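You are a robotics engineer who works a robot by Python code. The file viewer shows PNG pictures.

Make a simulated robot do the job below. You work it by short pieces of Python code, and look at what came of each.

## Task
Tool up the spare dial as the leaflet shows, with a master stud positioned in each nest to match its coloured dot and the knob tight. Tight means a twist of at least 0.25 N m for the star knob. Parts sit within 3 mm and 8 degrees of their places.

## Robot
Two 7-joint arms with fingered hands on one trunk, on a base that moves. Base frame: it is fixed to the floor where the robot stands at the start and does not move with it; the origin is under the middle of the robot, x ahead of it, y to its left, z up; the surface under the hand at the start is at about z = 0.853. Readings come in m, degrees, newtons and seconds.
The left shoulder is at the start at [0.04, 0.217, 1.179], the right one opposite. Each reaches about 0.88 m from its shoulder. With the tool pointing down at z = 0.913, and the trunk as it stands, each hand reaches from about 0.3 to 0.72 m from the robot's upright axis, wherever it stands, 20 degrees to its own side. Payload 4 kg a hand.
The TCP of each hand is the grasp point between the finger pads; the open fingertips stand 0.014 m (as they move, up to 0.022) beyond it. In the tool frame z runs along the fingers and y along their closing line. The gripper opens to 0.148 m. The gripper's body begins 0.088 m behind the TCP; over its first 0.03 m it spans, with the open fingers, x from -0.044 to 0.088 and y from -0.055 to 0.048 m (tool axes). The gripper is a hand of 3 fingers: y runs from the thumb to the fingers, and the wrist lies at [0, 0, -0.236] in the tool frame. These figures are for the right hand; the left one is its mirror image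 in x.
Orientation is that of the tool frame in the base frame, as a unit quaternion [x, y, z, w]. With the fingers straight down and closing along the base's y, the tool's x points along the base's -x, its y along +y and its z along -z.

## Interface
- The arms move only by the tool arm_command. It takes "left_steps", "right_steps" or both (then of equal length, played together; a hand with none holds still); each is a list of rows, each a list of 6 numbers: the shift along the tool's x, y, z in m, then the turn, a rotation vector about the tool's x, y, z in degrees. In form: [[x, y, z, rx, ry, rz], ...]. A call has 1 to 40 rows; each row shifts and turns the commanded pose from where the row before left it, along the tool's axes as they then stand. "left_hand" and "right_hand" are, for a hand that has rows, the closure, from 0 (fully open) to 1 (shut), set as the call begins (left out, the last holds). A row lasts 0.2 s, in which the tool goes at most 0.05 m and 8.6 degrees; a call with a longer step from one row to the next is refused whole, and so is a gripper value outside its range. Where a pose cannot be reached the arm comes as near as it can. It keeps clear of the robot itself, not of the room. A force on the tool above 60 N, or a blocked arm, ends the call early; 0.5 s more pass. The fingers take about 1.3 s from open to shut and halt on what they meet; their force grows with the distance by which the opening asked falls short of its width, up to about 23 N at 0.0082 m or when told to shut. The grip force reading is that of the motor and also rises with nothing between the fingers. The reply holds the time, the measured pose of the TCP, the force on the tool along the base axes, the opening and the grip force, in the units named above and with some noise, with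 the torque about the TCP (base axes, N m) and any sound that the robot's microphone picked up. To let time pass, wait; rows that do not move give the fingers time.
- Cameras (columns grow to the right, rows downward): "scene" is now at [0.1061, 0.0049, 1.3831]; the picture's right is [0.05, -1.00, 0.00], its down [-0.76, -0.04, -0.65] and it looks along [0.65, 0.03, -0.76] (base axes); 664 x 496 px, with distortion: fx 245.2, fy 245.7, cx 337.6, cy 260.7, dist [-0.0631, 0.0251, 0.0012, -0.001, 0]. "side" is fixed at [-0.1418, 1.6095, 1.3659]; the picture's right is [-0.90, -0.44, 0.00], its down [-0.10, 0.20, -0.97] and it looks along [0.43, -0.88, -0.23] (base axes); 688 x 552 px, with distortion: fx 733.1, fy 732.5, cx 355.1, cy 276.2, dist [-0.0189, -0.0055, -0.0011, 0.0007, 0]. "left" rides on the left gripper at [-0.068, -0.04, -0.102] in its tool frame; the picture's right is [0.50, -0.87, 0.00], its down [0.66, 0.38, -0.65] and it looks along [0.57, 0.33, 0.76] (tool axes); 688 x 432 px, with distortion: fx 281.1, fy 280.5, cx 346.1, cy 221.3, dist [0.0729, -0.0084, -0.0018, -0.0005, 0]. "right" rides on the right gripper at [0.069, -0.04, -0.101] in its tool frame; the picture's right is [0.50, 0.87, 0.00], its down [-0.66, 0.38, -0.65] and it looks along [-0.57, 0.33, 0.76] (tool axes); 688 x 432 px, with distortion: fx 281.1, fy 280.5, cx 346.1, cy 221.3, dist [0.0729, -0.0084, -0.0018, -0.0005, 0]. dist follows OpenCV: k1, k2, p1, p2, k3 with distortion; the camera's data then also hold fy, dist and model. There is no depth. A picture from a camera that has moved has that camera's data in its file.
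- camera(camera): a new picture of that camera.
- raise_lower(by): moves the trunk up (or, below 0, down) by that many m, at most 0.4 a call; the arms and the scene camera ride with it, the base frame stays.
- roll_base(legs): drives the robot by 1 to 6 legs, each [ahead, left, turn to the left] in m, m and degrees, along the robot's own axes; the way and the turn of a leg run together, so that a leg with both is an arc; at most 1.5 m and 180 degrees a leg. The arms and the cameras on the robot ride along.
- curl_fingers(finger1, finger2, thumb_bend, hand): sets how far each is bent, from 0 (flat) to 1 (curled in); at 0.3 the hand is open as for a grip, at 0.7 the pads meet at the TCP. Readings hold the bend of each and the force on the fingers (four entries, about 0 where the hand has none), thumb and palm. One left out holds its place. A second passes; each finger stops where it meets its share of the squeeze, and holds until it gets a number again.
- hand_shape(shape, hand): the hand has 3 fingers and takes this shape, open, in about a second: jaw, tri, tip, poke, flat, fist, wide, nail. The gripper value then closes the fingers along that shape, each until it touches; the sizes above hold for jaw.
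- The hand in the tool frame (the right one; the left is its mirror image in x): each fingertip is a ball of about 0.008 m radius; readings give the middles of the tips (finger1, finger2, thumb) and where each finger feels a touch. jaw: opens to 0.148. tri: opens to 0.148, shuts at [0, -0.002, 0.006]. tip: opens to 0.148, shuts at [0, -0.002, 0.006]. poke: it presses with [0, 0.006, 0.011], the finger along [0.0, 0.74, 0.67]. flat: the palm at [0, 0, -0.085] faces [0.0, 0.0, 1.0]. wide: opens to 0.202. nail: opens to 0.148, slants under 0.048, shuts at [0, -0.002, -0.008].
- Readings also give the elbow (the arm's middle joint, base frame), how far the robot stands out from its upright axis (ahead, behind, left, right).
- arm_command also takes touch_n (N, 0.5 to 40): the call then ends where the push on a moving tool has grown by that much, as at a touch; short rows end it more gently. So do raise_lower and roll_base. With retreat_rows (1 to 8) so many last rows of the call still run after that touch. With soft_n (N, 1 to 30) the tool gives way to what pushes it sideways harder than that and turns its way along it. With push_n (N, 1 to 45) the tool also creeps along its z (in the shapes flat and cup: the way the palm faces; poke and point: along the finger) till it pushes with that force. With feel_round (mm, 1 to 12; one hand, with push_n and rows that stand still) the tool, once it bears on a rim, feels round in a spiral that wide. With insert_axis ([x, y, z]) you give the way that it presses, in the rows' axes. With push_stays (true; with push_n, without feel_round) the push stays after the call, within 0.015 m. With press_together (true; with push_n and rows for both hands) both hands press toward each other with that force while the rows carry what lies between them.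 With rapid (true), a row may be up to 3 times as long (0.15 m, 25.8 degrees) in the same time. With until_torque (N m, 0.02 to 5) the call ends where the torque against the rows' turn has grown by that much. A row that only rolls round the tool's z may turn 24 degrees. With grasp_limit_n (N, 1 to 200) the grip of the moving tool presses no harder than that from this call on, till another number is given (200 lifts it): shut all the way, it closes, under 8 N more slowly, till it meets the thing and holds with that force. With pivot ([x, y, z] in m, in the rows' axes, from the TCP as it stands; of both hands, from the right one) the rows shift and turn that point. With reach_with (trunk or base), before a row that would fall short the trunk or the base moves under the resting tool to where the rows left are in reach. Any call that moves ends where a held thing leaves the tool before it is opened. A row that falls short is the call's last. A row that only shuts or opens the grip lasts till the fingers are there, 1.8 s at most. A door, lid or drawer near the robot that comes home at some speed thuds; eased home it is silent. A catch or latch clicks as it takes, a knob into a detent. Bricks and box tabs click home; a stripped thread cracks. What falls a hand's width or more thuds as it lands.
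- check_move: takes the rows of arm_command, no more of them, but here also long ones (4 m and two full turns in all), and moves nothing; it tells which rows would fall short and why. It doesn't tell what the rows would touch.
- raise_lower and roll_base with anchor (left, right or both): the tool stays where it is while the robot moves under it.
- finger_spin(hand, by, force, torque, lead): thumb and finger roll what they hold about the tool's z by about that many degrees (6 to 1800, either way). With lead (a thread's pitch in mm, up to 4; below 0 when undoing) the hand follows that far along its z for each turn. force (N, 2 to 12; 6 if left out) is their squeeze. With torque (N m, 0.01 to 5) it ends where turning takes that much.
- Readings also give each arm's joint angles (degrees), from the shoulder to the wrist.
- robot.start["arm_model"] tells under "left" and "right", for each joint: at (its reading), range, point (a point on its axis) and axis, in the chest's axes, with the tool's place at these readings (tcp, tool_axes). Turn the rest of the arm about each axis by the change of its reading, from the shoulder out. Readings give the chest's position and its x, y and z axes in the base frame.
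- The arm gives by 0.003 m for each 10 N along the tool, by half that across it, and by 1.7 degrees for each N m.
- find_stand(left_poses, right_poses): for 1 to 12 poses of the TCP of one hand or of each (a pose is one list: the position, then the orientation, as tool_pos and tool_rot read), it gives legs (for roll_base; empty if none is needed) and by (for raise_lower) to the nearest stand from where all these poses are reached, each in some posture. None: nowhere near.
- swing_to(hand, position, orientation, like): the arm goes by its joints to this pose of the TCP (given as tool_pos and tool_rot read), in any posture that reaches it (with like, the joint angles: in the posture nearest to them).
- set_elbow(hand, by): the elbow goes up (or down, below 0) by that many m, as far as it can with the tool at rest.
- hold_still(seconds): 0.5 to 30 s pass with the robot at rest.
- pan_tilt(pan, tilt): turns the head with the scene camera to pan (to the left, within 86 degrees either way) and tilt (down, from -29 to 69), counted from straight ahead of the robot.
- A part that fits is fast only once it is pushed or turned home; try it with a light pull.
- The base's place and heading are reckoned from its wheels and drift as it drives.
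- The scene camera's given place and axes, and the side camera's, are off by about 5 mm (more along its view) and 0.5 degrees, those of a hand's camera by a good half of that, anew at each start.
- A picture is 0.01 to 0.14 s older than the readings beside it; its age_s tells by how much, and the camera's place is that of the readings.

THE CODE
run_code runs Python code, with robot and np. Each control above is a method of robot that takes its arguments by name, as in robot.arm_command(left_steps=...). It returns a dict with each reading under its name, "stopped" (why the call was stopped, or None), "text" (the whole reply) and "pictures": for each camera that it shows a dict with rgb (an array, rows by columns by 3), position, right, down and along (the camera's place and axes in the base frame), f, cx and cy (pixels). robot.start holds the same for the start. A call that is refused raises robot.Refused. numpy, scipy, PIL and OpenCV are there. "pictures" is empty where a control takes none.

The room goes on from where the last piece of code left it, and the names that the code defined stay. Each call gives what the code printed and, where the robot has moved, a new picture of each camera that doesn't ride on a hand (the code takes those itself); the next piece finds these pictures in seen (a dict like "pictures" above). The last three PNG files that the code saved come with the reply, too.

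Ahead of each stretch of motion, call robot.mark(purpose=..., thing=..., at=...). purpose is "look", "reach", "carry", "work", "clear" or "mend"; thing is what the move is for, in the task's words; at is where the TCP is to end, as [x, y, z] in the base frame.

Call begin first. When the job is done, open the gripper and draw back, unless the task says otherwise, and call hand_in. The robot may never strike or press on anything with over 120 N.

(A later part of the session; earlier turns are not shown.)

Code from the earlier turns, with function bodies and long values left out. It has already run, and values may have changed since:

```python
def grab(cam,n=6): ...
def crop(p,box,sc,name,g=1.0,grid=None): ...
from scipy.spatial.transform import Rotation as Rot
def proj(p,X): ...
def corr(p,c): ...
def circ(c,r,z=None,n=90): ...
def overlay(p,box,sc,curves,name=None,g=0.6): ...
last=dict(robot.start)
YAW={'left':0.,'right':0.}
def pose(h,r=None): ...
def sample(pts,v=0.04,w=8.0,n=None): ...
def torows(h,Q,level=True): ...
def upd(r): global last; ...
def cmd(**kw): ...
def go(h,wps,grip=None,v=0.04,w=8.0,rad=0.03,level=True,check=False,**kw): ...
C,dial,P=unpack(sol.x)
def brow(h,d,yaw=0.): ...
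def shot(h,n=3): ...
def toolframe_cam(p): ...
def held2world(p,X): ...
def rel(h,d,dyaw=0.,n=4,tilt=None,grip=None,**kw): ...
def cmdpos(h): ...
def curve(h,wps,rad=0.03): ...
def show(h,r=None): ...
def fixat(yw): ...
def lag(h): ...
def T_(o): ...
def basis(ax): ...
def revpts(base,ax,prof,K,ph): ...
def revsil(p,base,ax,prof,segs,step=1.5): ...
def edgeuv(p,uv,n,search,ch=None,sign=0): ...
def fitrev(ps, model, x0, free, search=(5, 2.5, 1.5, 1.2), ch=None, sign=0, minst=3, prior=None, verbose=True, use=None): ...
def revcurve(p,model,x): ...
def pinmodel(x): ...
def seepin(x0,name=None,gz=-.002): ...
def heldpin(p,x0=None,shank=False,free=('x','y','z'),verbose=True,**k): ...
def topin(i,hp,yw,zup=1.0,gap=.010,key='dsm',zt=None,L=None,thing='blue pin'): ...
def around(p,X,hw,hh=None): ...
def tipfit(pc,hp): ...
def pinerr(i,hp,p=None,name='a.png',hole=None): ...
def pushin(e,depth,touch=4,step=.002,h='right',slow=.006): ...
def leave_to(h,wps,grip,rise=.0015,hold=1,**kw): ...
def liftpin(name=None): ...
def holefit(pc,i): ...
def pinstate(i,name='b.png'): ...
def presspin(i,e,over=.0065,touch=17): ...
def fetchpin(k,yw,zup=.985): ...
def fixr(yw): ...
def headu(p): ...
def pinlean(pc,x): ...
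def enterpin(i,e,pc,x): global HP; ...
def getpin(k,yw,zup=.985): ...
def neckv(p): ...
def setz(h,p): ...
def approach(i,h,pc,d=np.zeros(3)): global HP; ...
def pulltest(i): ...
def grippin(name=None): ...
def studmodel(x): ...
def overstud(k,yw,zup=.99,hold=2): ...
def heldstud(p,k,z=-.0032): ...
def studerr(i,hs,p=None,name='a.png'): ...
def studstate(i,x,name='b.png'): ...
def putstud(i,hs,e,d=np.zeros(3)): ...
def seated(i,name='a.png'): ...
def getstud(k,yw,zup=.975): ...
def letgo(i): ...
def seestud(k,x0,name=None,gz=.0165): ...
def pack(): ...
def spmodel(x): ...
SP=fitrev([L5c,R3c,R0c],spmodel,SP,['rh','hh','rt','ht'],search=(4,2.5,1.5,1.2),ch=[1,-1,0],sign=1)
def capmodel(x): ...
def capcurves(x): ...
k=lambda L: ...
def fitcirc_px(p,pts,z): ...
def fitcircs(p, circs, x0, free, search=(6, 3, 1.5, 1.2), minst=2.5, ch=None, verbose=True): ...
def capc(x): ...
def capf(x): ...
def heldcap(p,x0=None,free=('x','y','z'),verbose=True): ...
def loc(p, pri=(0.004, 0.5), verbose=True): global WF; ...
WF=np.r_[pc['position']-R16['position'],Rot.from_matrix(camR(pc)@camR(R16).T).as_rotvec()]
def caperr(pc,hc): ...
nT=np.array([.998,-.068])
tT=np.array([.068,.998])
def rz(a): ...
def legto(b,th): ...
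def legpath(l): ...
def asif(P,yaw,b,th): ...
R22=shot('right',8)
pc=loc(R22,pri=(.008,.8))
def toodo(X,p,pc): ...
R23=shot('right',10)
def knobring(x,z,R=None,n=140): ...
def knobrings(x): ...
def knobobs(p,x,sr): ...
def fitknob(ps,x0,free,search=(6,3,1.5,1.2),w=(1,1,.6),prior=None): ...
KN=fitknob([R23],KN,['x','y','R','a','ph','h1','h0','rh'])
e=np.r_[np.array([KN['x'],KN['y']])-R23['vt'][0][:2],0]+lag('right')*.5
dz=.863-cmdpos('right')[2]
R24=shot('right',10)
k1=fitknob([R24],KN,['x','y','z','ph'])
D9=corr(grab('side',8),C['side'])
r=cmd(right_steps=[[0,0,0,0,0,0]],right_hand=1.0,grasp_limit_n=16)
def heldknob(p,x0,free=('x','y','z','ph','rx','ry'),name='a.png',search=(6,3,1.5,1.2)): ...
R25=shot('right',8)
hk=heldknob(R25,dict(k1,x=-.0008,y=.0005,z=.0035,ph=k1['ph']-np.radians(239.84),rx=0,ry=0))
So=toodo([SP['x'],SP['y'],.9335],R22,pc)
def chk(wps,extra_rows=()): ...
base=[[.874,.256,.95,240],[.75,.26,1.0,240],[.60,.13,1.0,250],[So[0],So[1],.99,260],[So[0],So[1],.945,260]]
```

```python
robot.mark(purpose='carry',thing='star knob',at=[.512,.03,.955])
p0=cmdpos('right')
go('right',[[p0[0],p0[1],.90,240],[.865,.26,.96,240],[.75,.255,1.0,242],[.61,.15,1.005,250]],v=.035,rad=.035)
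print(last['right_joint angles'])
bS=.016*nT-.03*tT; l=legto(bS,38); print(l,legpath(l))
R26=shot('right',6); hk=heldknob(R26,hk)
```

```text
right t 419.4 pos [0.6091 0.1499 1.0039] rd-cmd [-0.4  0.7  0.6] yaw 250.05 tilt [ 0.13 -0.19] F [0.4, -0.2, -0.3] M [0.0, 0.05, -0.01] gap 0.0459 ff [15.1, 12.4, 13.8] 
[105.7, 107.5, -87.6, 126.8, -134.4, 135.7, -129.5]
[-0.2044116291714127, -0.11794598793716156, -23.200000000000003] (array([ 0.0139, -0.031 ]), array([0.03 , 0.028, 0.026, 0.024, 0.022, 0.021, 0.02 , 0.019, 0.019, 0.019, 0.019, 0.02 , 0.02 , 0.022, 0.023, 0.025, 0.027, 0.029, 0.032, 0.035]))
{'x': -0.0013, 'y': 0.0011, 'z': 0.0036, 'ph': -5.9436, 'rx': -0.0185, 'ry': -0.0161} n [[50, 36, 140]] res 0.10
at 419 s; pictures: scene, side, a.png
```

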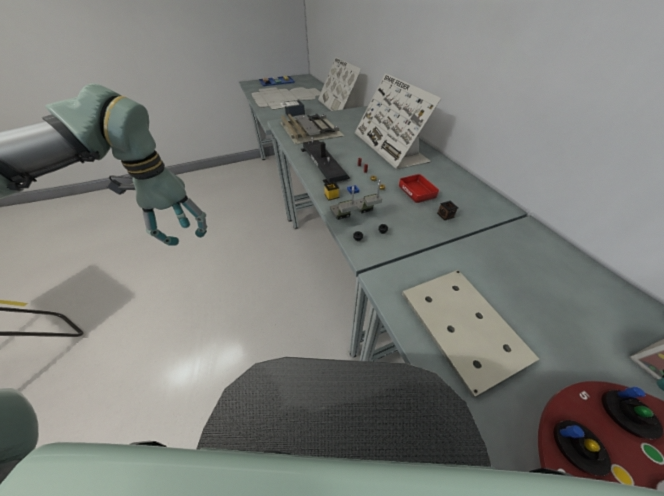

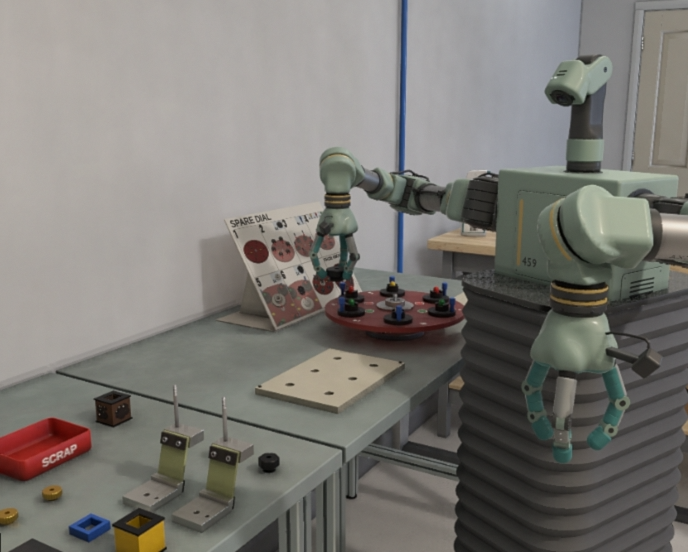

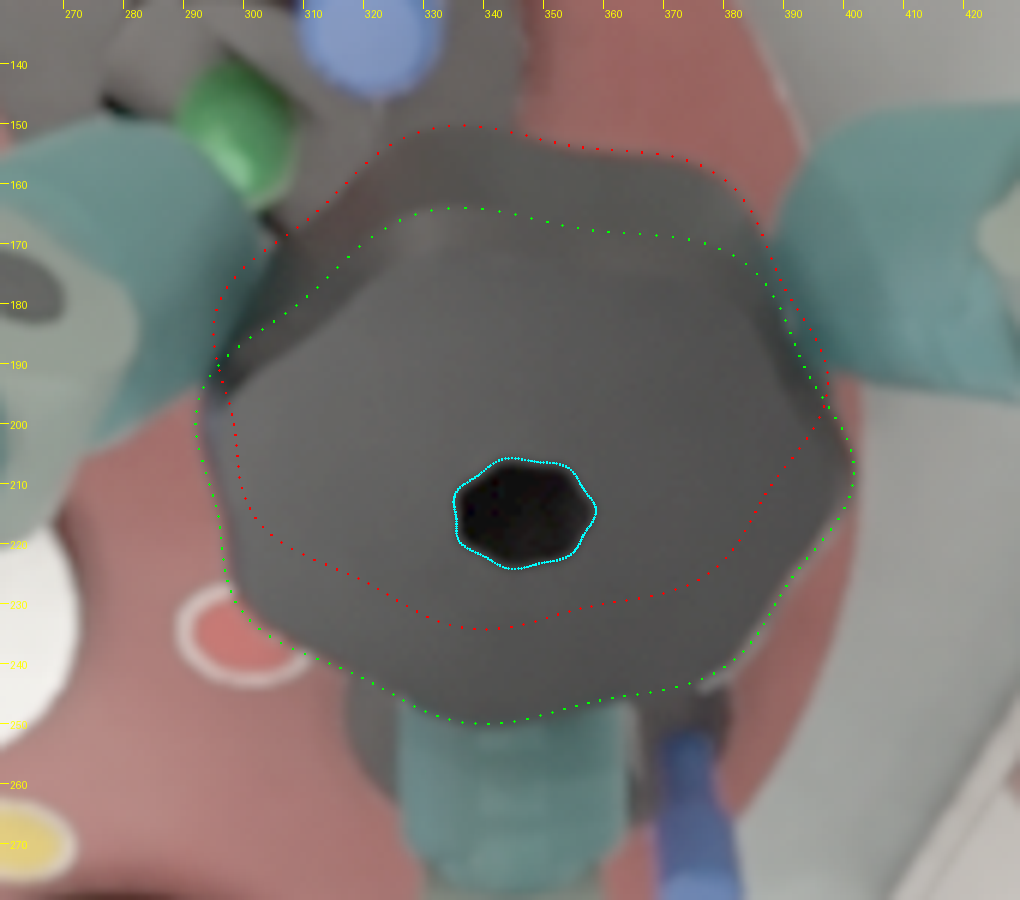

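```python
r=upd(robot.roll_base(legs=[l],anchor='right')); YAW['left']+=l[2]
print(r['stopped'],r['robot x, y, heading'],r['right_joint angles'],r["right joints allow a turn about the tool's z of"]); show('right')
R27=shot('right',8); pc=loc(R27,pri=(.008,.8)); print(WF[:3]*1000,np.degrees(WF[3:]))
hk=heldknob(R27,hk,name=None)
crop(R27,(0,0,688,432),2,'a.png',g=.8)
So=toodo([SP['x'],SP['y'],.9335],R27,pc); print(So)
```

```text
Traceback (most recent call last):
  File "code144", line 2, in <module>
    print(r['stopped'],r['robot x, y, heading'],r['right_joint angles'],r["right joints allow a turn about the tool's z of"]); show('right')
                                                                        ~^^^^^^^^^^^^^^^^^^^^^^^^^^^^^^^^^^^^^^^^^^^^^^^^^^^
KeyError: "right joints allow a turn about the tool's z of"
at 425 s; pictures: scene, side
```

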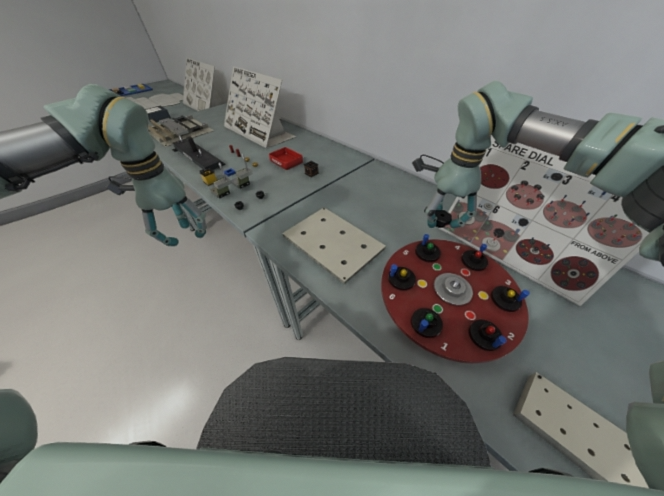

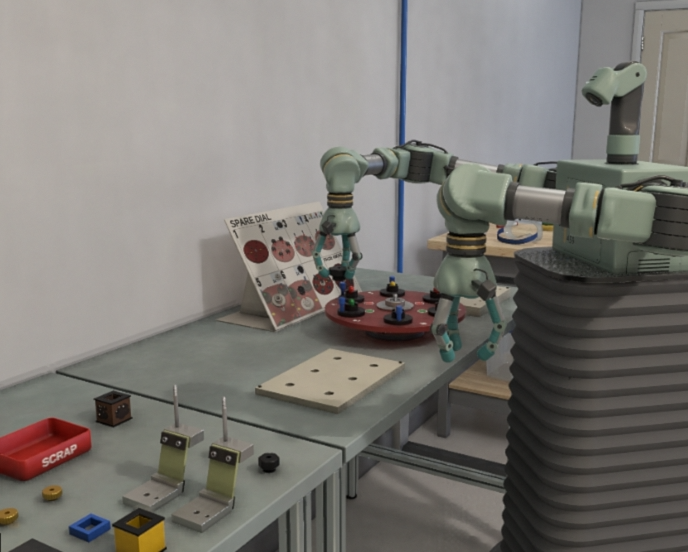

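```python
print(r['stopped'],r['robot x, y, heading'],r['right_joint angles']); show('right')
R27=shot('right',10); pc=loc(R27,pri=(.008,.8)); pc=loc(R27); print(WF[:3]*1000,np.degrees(WF[3:]))
hk=heldknob(R27,hk,name=None)
crop(R27,(0,0,688,432),2,'a.png',g=.8)
So=toodo([SP['x'],SP['y'],.9335],R27,pc); print(So)
u=proj(pc,[SP['x'],SP['y'],.925])[0]; print(u)
overlay(pc,(int(u[0]-35),int(u[1]-35),int(u[0]+35),int(u[1]+35)),12,[circ([SP['x'],SP['y'],0],.004,.9335,20),circ([SP['x'],SP['y'],0],.0125,.9196,30)],'b.png',1.2)
```

```text
None [0.0057, -0.035, 37.4] [101.2, 33.9, -98.4, 77.9, -115.9, 109.0, -114.1]
right t 425.0 pos [0.6096 0.1404 1.0041] rd-cmd [0.2 2.4 0.5] yaw 249.64 tilt [0.25 0.04] F [-1.2, -0.8, -1.0] M [-0.01, -0.01, -0.02] gap 0.0451 ff [15.2, 11.7, 13.3] 
cam fix mm [-1.1  2.1 -0.6] deg [0.06 0.07 0.05] rim:0.15 dot3:0.16 dot4:0.16 dot6:0.10 g1:0.42 g5:0.16
cam fix mm [-0.  0. -0.] deg [-0. -0.  0.] rim:0.16 dot3:0.16 dot4:0.16 dot6:0.10 g1:0.41 g5:0.16
[ 0.396  -7.6906  0.5676] [ 0.0309  0.005  -0.5661]
{'x': -0.001, 'y': 0.0016, 'z': 0.0037, 'ph': -5.9573, 'rx': -0.0261, 'ry': -0.0098} n [[48, 36, 140]] res 0.11
[0.5136 0.0335 0.933 ]
[216.0272 234.2264]
at 425 s; pictures: scene, side, a.png, b.png
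```

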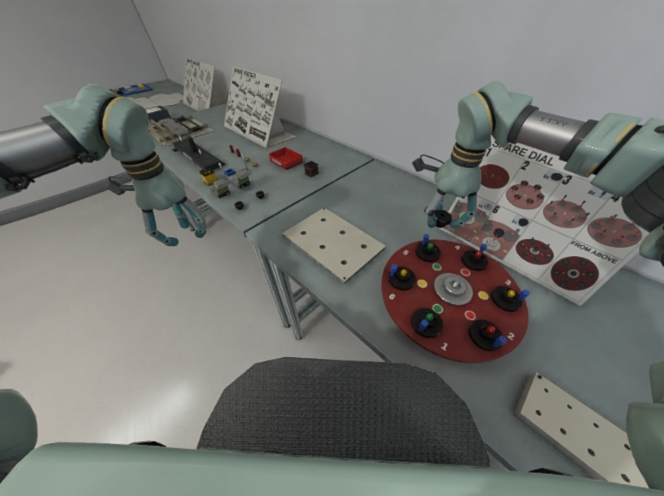

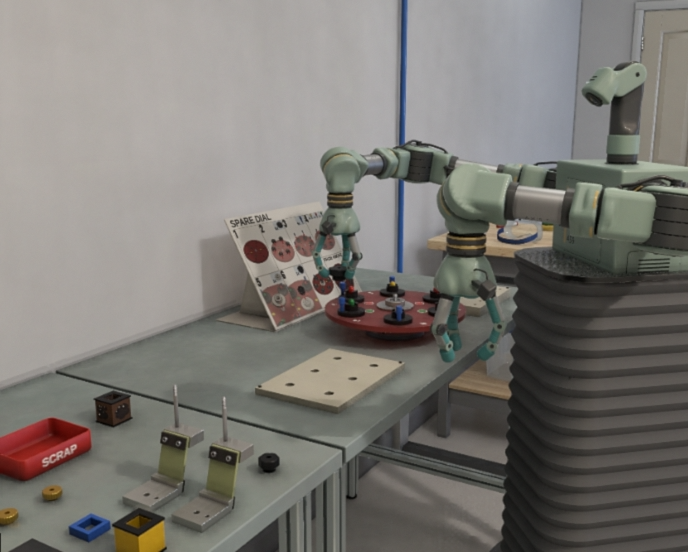

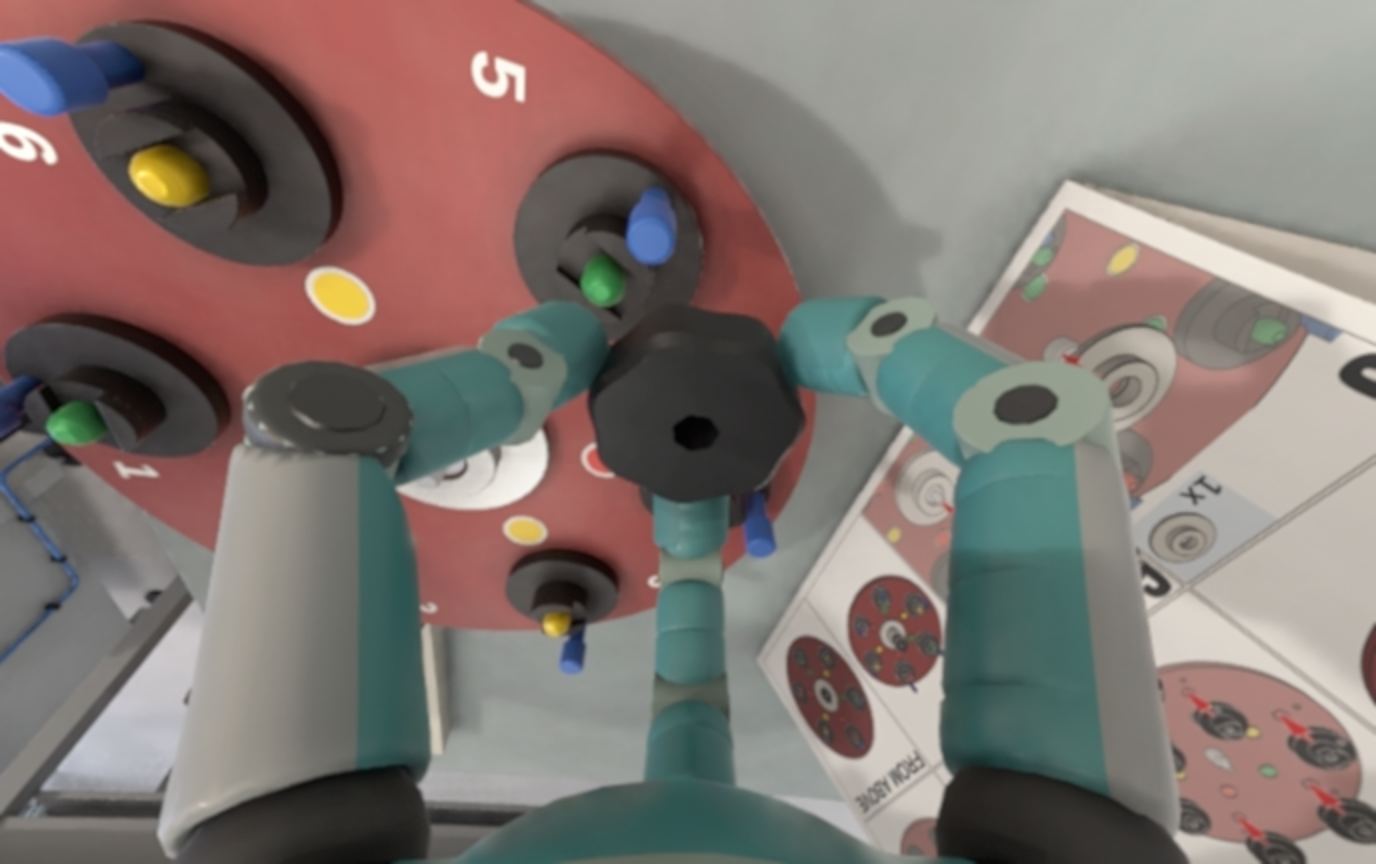

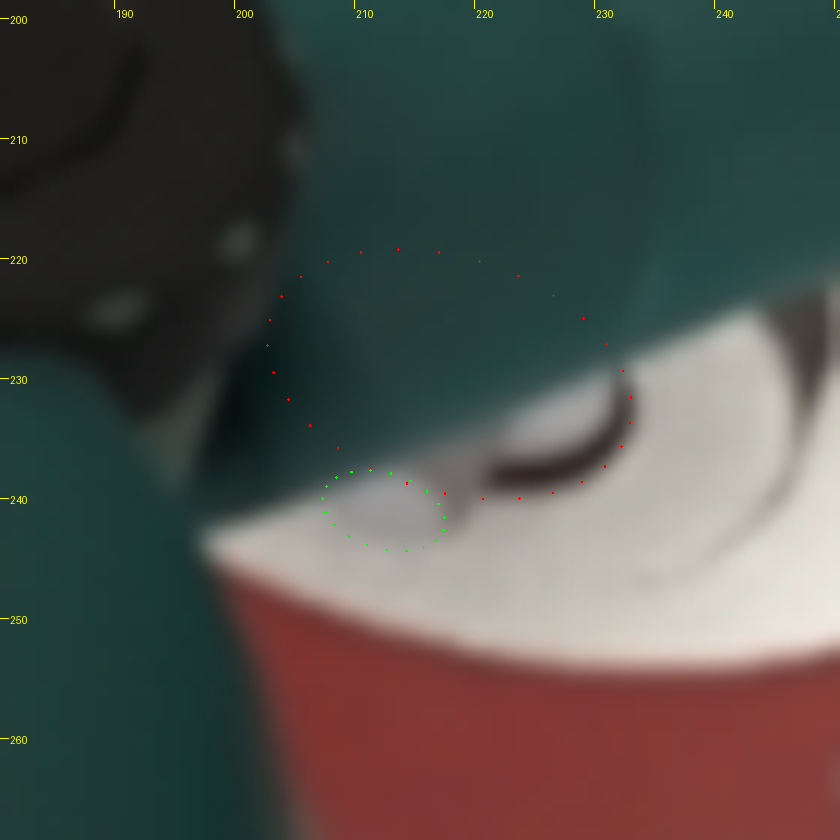

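```python
off=(Rot.from_euler('z',266,degrees=True).as_matrix()@[hk['x'],hk['y'],0]); tx,ty=So[0]-off[0],So[1]-off[1]
robot.mark(purpose='carry',thing='star knob onto the spindle',at=[float(tx),float(ty),.954])
go('right',[[tx+.008,ty+.009,.998,264],[tx,ty,.969,266]],v=.03,rad=.03)
print(last['right_joint angles'],last["right joints allow a turn about the tool's z of"])
KH=.025
def knoberr(p,name='a.png'):
    global hk
    pc=loc(p); hk=heldknob(p,hk,name=name)
    ax=Rot.from_rotvec([hk['rx'],hk['ry'],0]).apply([0,0,1.]); top=np.array([hk['x'],hk['y'],hk['z']])
    T=held2world(pc,top); B=held2world(pc,top-KH*ax); a=(T-B)/KH
    e=np.array([SP['x'],SP['y'],.9335])-B
    print('knob top',T.round(4),'bottom->tip mm',(e*1000).round(2),'top xy err',((np.array([SP['x'],SP['y']])-T[:2])*1000).round(2),'lean deg',np.degrees(a[:2]).round(2),'tool',np.degrees(-pc['vt'][1][:2,2]).round(2)); return e,a,pc
R28=shot('right',10); e,ax,pc=knoberr(R28)
D10=corr(grab('side',10),C['side']); overlay(D10,(372,272,420,316),20,[circ([SP['x'],SP['y'],0],.004,.9335,12),circ(held2world(pc,[hk['x'],hk['y'],hk['z']-KH]),.015,None,24)],'b.png',.7)
crop(R28,(0,0,688,432),2,'c.png',g=.8)
```

```text
right t 427.5 pos [0.5128 0.0331 0.9675] rd-cmd [ 0.4  0.4 -1.5] yaw 265.70 tilt [-0.09 -0.24] F [-0.4, -0.1, -0.4] M [0.01, -0.04, 0.01] gap 0.0453 ff [16.3, 11.6, 14.1] 
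[100.1, 51.9, -98.5, 115.5, -117.8, 105.1, -108.4] [310.0, -70.0]
cam fix mm [-1.8  1.6 -1.2] deg [0.03 0.01 0.05] rim:0.16 dot1:0.32 dot5:0.18 dot6:0.18 g1:0.74 g2:0.03 g3:0.09 g4:0.11
{'x': -0.001, 'y': 0.0019, 'z': 0.0037, 'ph': -5.9474, 'rx': -0.0275, 'ry': 0.0035} n [[53, 36, 140]] res 0.11
knob top [0.5124 0.028  0.9731] bottom->tip mm [  0.49  -1.36 -14.66] top xy err [-0.29 -1.31] lean deg [ 1.8 -0.1] tool [0.25 0.22]
at 428 s; pictures: scene, side, a.png, b.png, c.png
```

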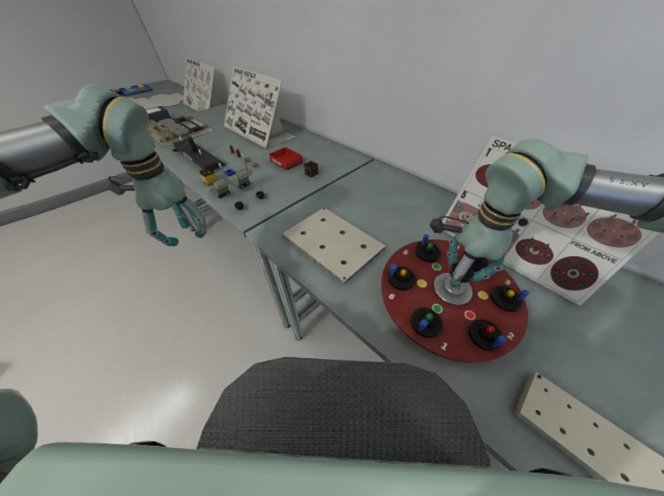

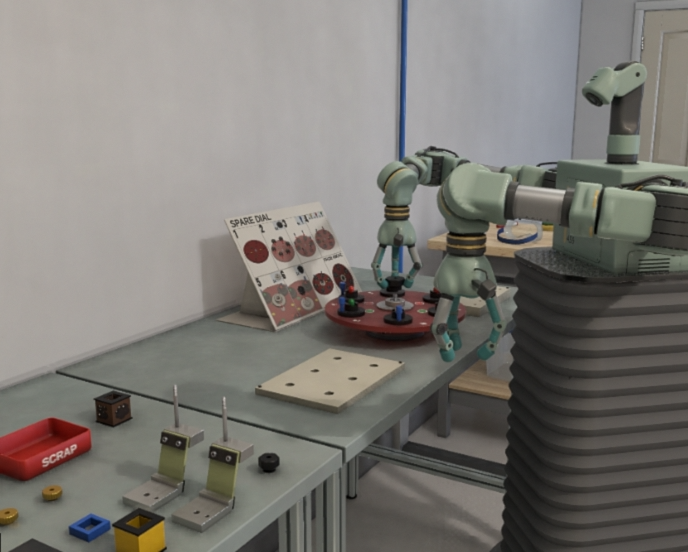

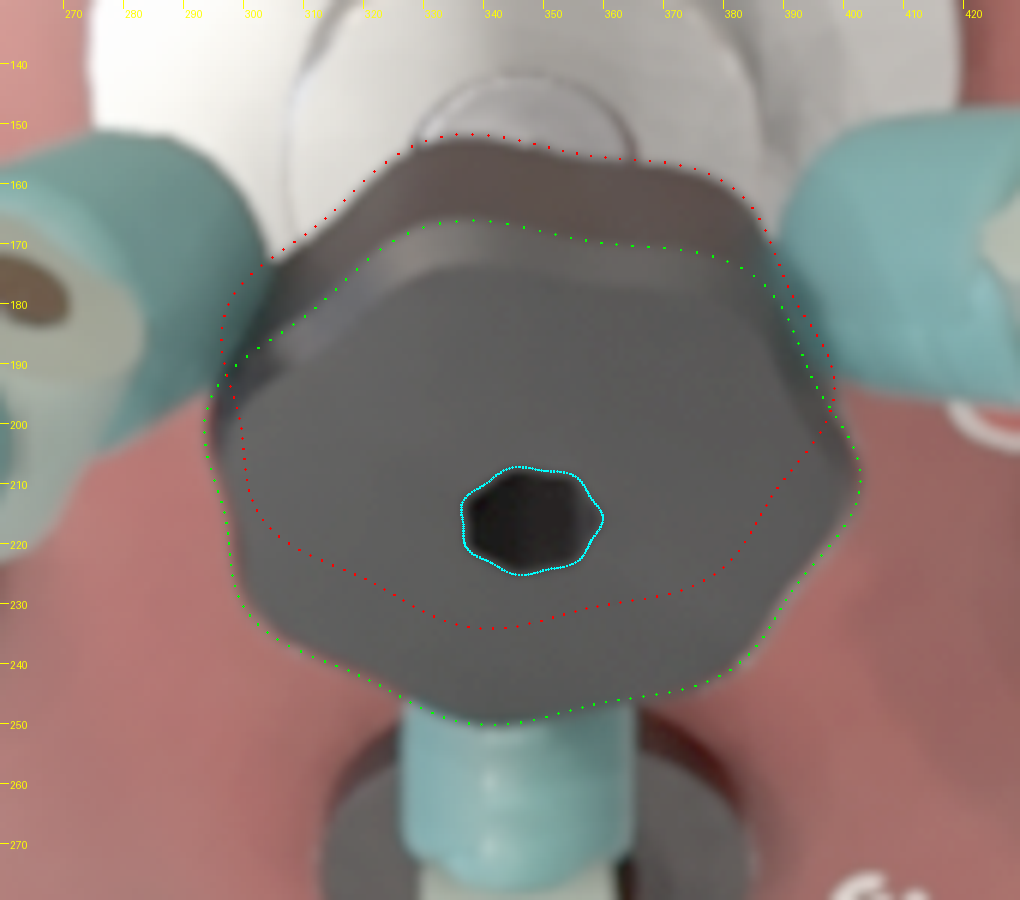

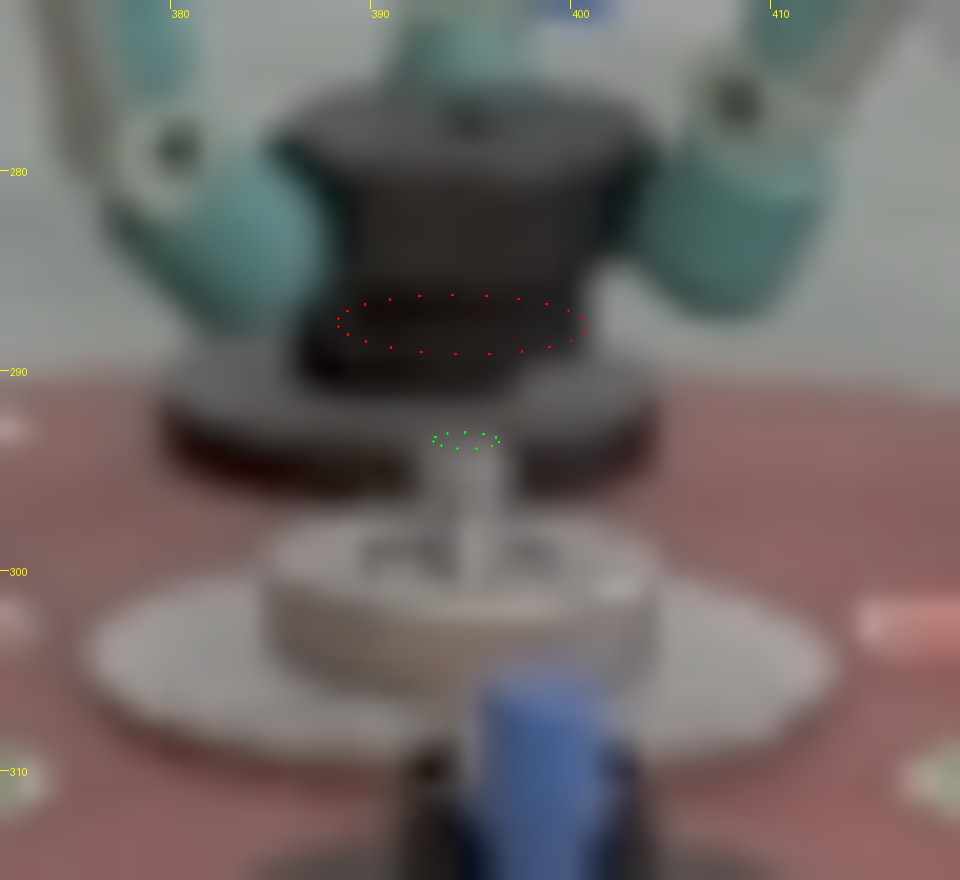

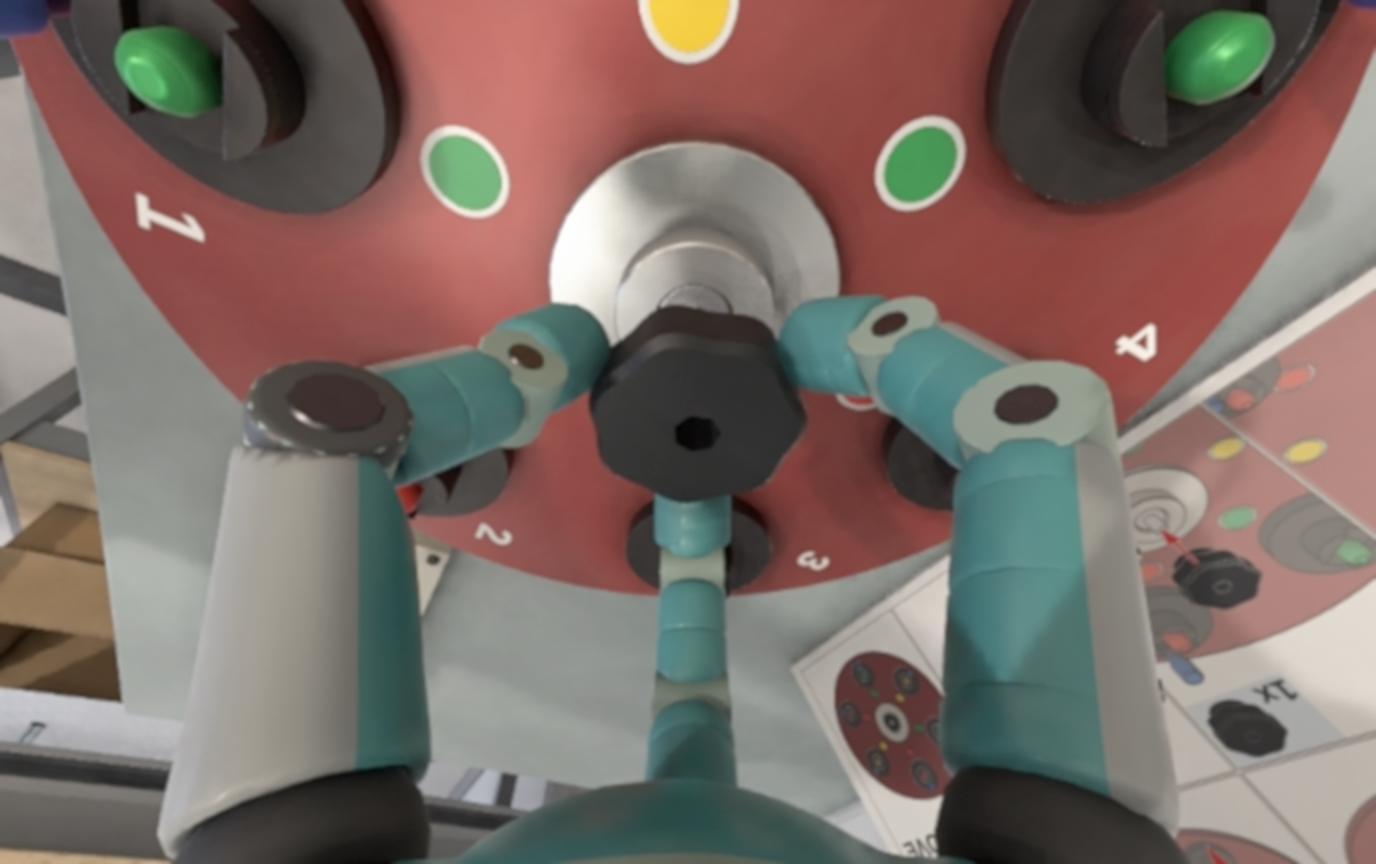

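```python
d=e+lag('right'); print(d*1000)
rel('right',[d[0],d[1],e[2]+.0035+(pose('right')[0]-cmdpos('right'))[2]*.7],n=3,tilt=np.radians([0,-.7,0]))
R29=shot('right',10); e,ax,pc=knoberr(R29)
D11=corr(grab('side',10),C['side']); overlay(D11,(372,272,420,316),20,[circ([SP['x'],SP['y'],0],.004,.9335,12),circ(held2world(pc,[hk['x'],hk['y'],hk['z']-KH]),.015,None,24)],'b.png',.7)
```

```text
[  0.7742  -1.0534 -14.658 ]
right t 428.5 pos [0.5144 0.0333 0.9567] rd-cmd [1.1 1.8 0. ] yaw 266.19 tilt [ 0.73 -0.11] F [-0.1, 0.6, -0.8] M [0.01, 0.0, -0.01] gap 0.0453 ff [16.3, 11.6, 14.2] 
cam fix mm [-0.6 -0.5  1.6] deg [-0.01 -0.    0.04] rim:0.16 dot1:0.38 dot5:0.19 dot6:0.19 g1:0.76 g2:0.07 g3:0.17 g4:0.13
{'x': -0.0011, 'y': 0.0019, 'z': 0.0038, 'ph': -5.9454, 'rx': -0.0215, 'ry': -0.0002} n [[57, 36, 135]] res 0.11
knob top [0.5131 0.027  0.9609] bottom->tip mm [-0.82 -0.3  -2.37] top xy err [-1.05 -0.31] lean deg [0.51 0.03] tool [-0.72  0.11]
at 429 s; pictures: scene, side, a.png, b.png
```

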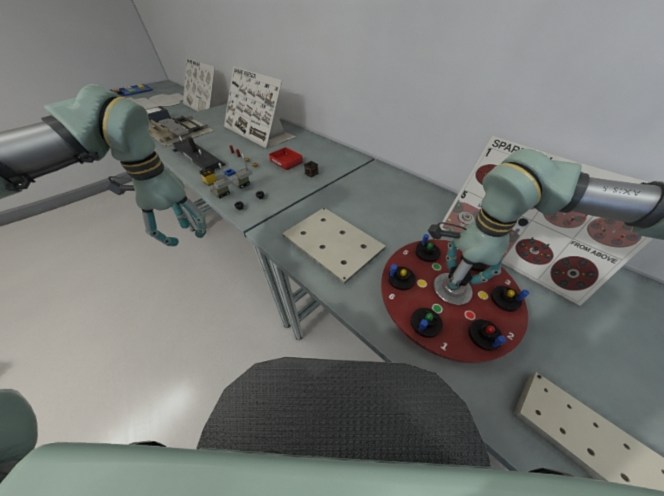

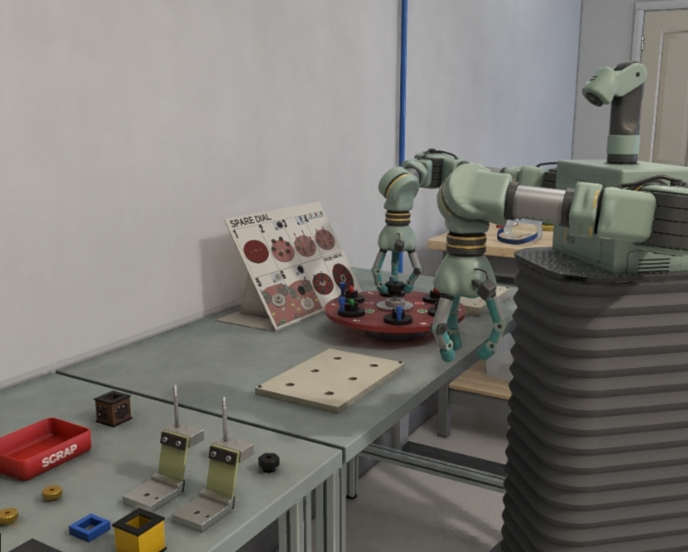

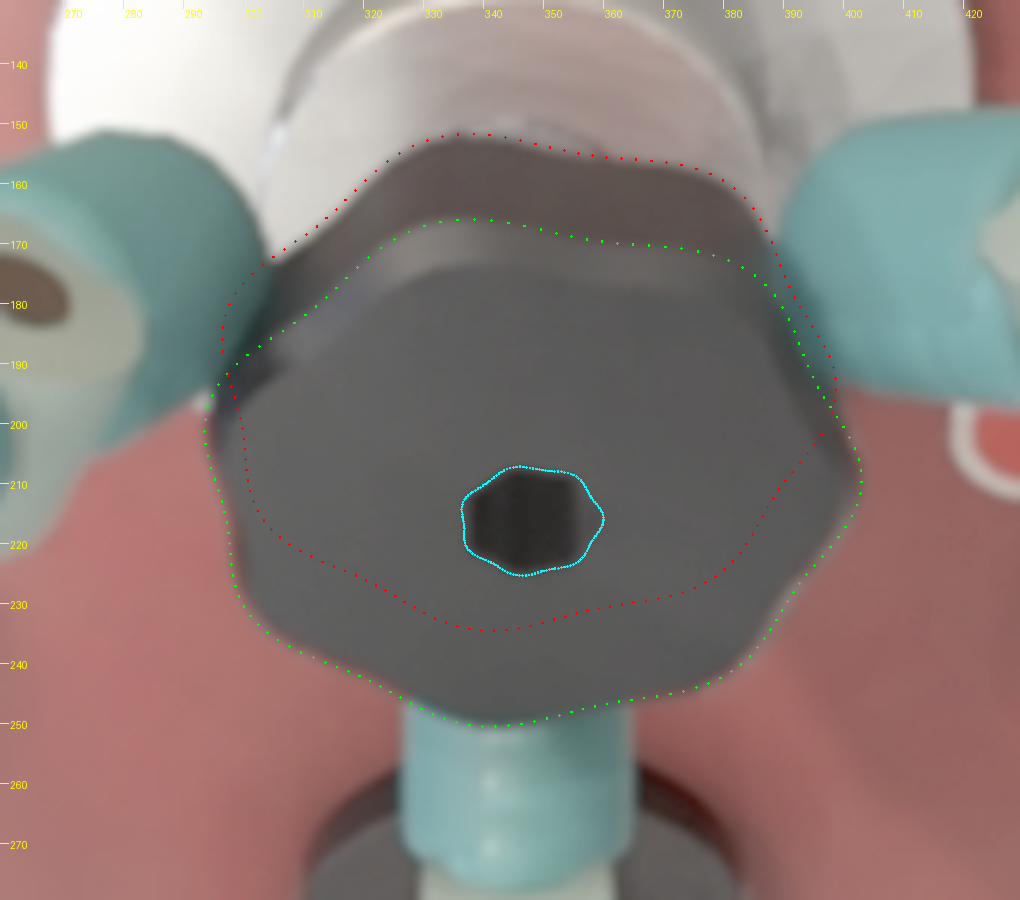

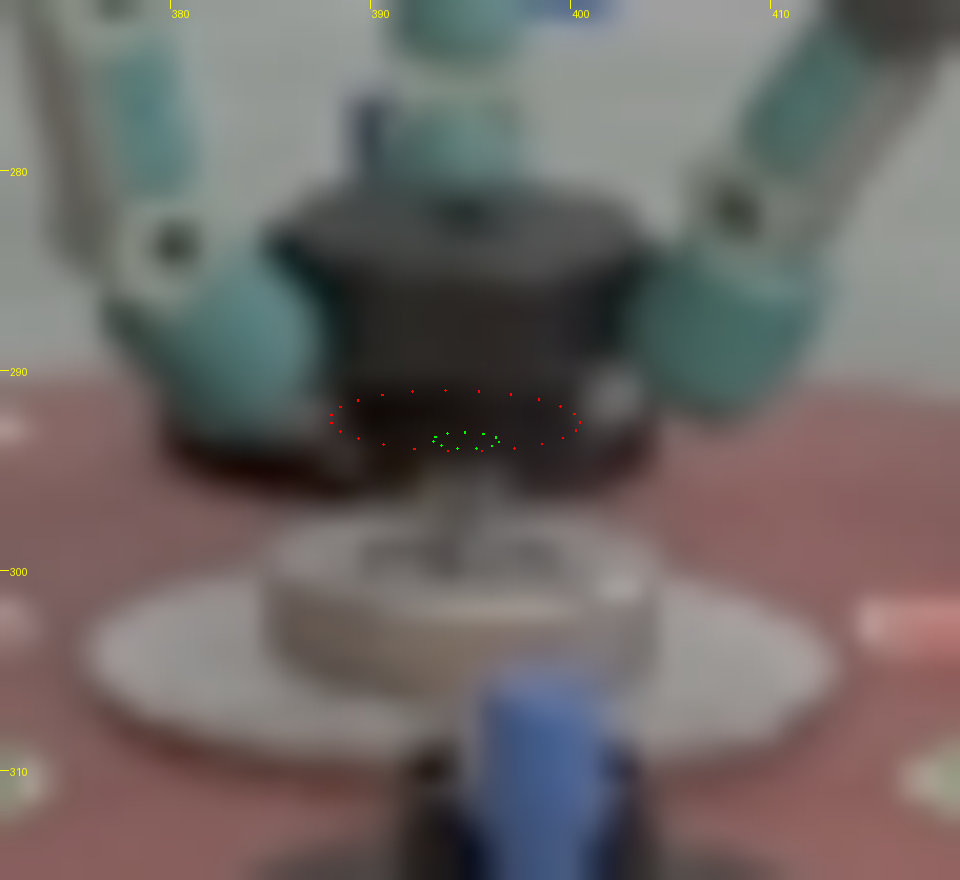

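```python
d=e+lag('right')*.6; print(d*1000)
rows=[brow('right',[d[0],d[1],-.0008])]+[brow('right',[0,0,-.0011])]*11
r=cmd(right_steps=rows,touch_n=3); show('right'); print(r.get('heard'))
R30=shot('right',10); e,ax,pc=knoberr(R30)
D11=corr(grab('side',10),C['side']); overlay(D11,(372,272,420,316),20,[circ([SP['x'],SP['y'],0],.004,.9335,12),circ(held2world(pc,[hk['x'],hk['y'],hk['z']-KH]),.015,None,24)],'b.png',.7)
```

```text
[-0.3431  0.4622 -2.3652]
right t 430.2 pos [0.5134 0.0329 0.9534] rd-cmd [ 0.1  0.4 -0.3] yaw 266.19 tilt [ 0.8  -0.19] F [0.7, -1.1, -0.7] M [-0.01, 0.01, -0.01] gap 0.0449 ff [15.7, 12.5, 13.2] stop: stopped in row 6 (right hand): the force on the tool changed by as much as was asked; the 
None
cam fix mm [ 0.7  1.7 -1.6] deg [-0.01  0.07  0.03] rim:0.17 dot1:0.37 dot5:0.20 dot6:0.19 g1:0.88 g2:0.05 g3:0.08 g4:0.14
{'x': -0.0008, 'y': 0.0021, 'z': 0.0037, 'ph': -5.9501, 'rx': -0.0233, 'ry': -0.0021} n [[56, 36, 137]] res 0.10
knob top [0.5125 0.0264 0.9574] bottom->tip mm [-0.17  0.38  1.07] top xy err [-0.44  0.3 ] lean deg [0.63 0.19] tool [-0.71  0.17]
at 430 s; pictures: scene, side, a.png, b.png
```

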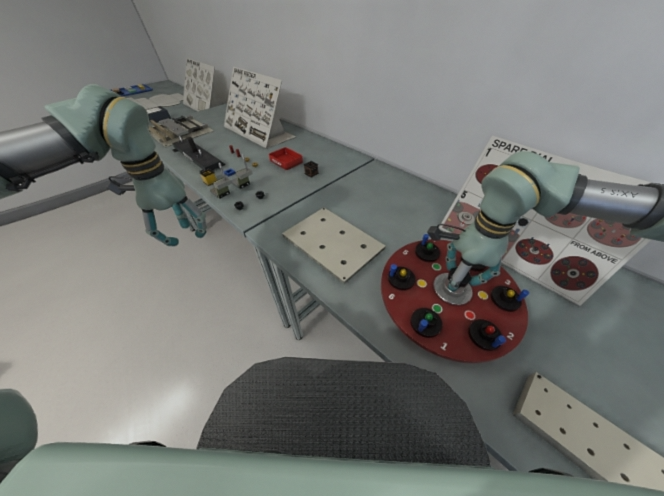

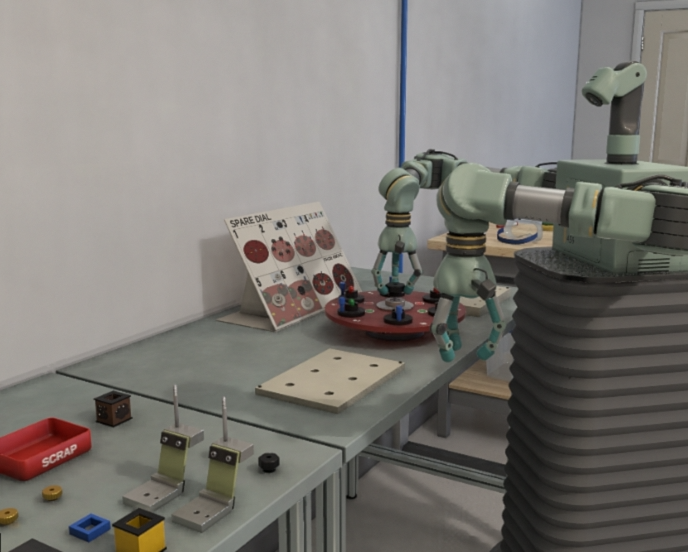

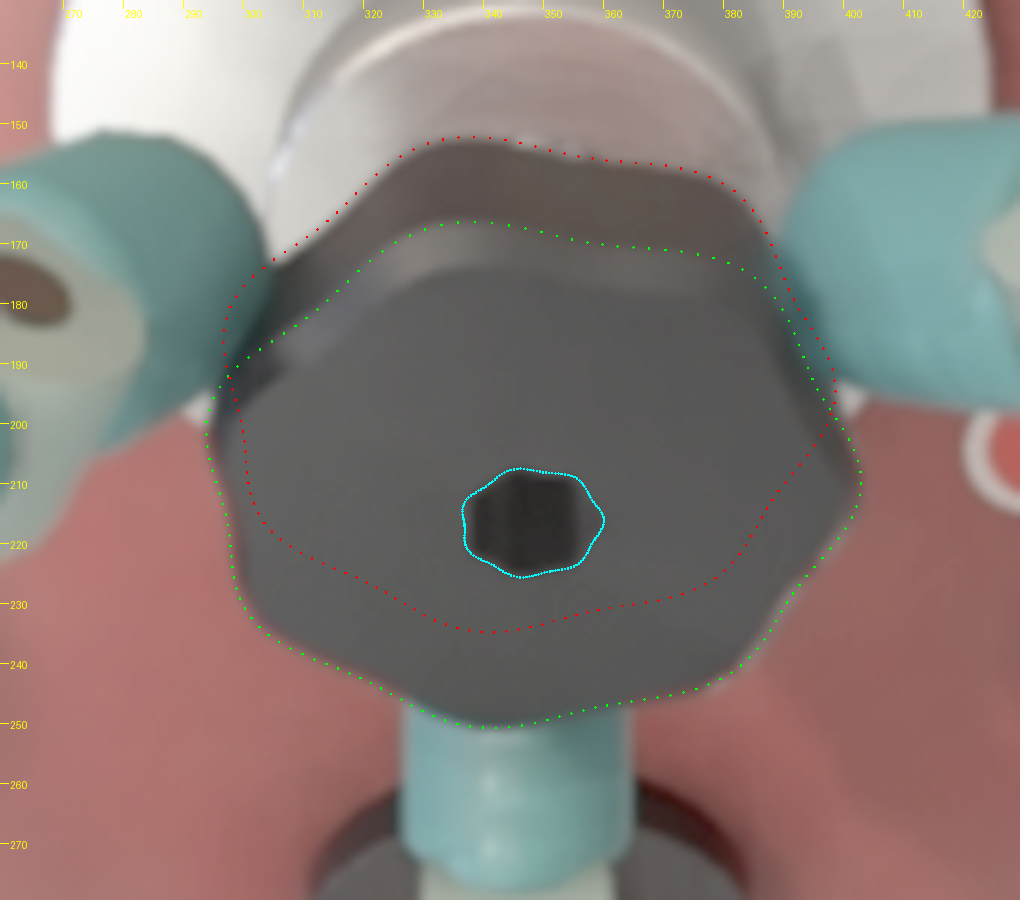

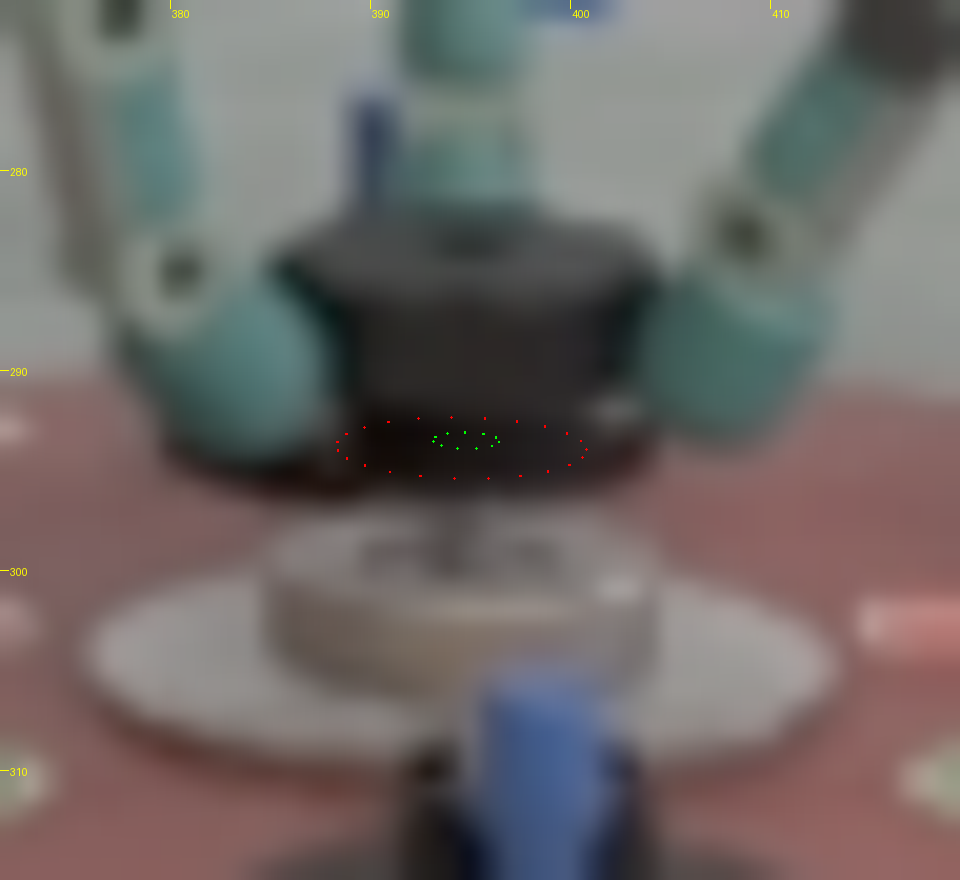

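```python
robot.mark(purpose='work',thing='star knob',at=[.513,.033,.941])
R=pose('right')[1]; axis=R.T@np.array([0,0,-1.]); 
angs=[4,7]+[8.4]*26+[6.6,4]; print(sum(angs))
rows=[[0,0,0]+[float(v) for v in axis*a] for a in angs]
z0=held2world(pc,[hk['x'],hk['y'],hk['z']])[2]
r=cmd(right_steps=rows,push_n=4,until_torque=.2,pivot=[.0008,.0019,.005]); YAW['right']-=240; show('right'); print(r.get('heard'),r['right_joint angles'])
R31=shot('right',10); e,ax,pc=knoberr(R31)
z1=held2world(pc,[hk['x'],hk['y'],hk['z']])[2]; print('sank mm',(z0-z1)*1000)
D11=corr(grab('side',10),C['side']); overlay(D11,(372,272,420,316),20,[circ([SP['x'],SP['y'],0],.004,.9335,12),circ(held2world(pc,[hk['x'],hk['y'],hk['z']-KH]),.015,None,24)],'b.png',.7)
```

```text
240.0
right t 436.8 pos [0.5157 0.033  0.9462] rd-cmd [0.3 1.6 1.8] yaw 25.77 tilt [-0.2   0.89] F [2.0, 2.2, 4.2] M [-0.02, -0.04, 0.0] gap 0.0453 ff [16.1, 14.9, 13.9] 
None [70.1, 49.9, -61.7, 115.6, -146.2, 134.1, 113.4]
cam fix mm [-1.7 -3.1  0.9] deg [-0.13 -0.07 -0.11] rim:0.17 dot1:0.32 dot3:0.16 dot6:0.07 g4:0.29 g5:0.07 g6:0.32
{'x': -0.001, 'y': 0.0023, 'z': 0.0043, 'ph': -5.9416, 'rx': -0.0224, 'ry': -0.0012} n [[58, 37, 134]] res 0.07
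knob top [0.5126 0.0276 0.9514] bottom->tip mm [-0.78 -0.71  7.05] top xy err [-0.52 -0.86] lean deg [-0.59  0.35] tool [ 0.02 -0.78]
sank mm 5.985879502592217
at 437 s; pictures: scene, side, a.png, b.png
```

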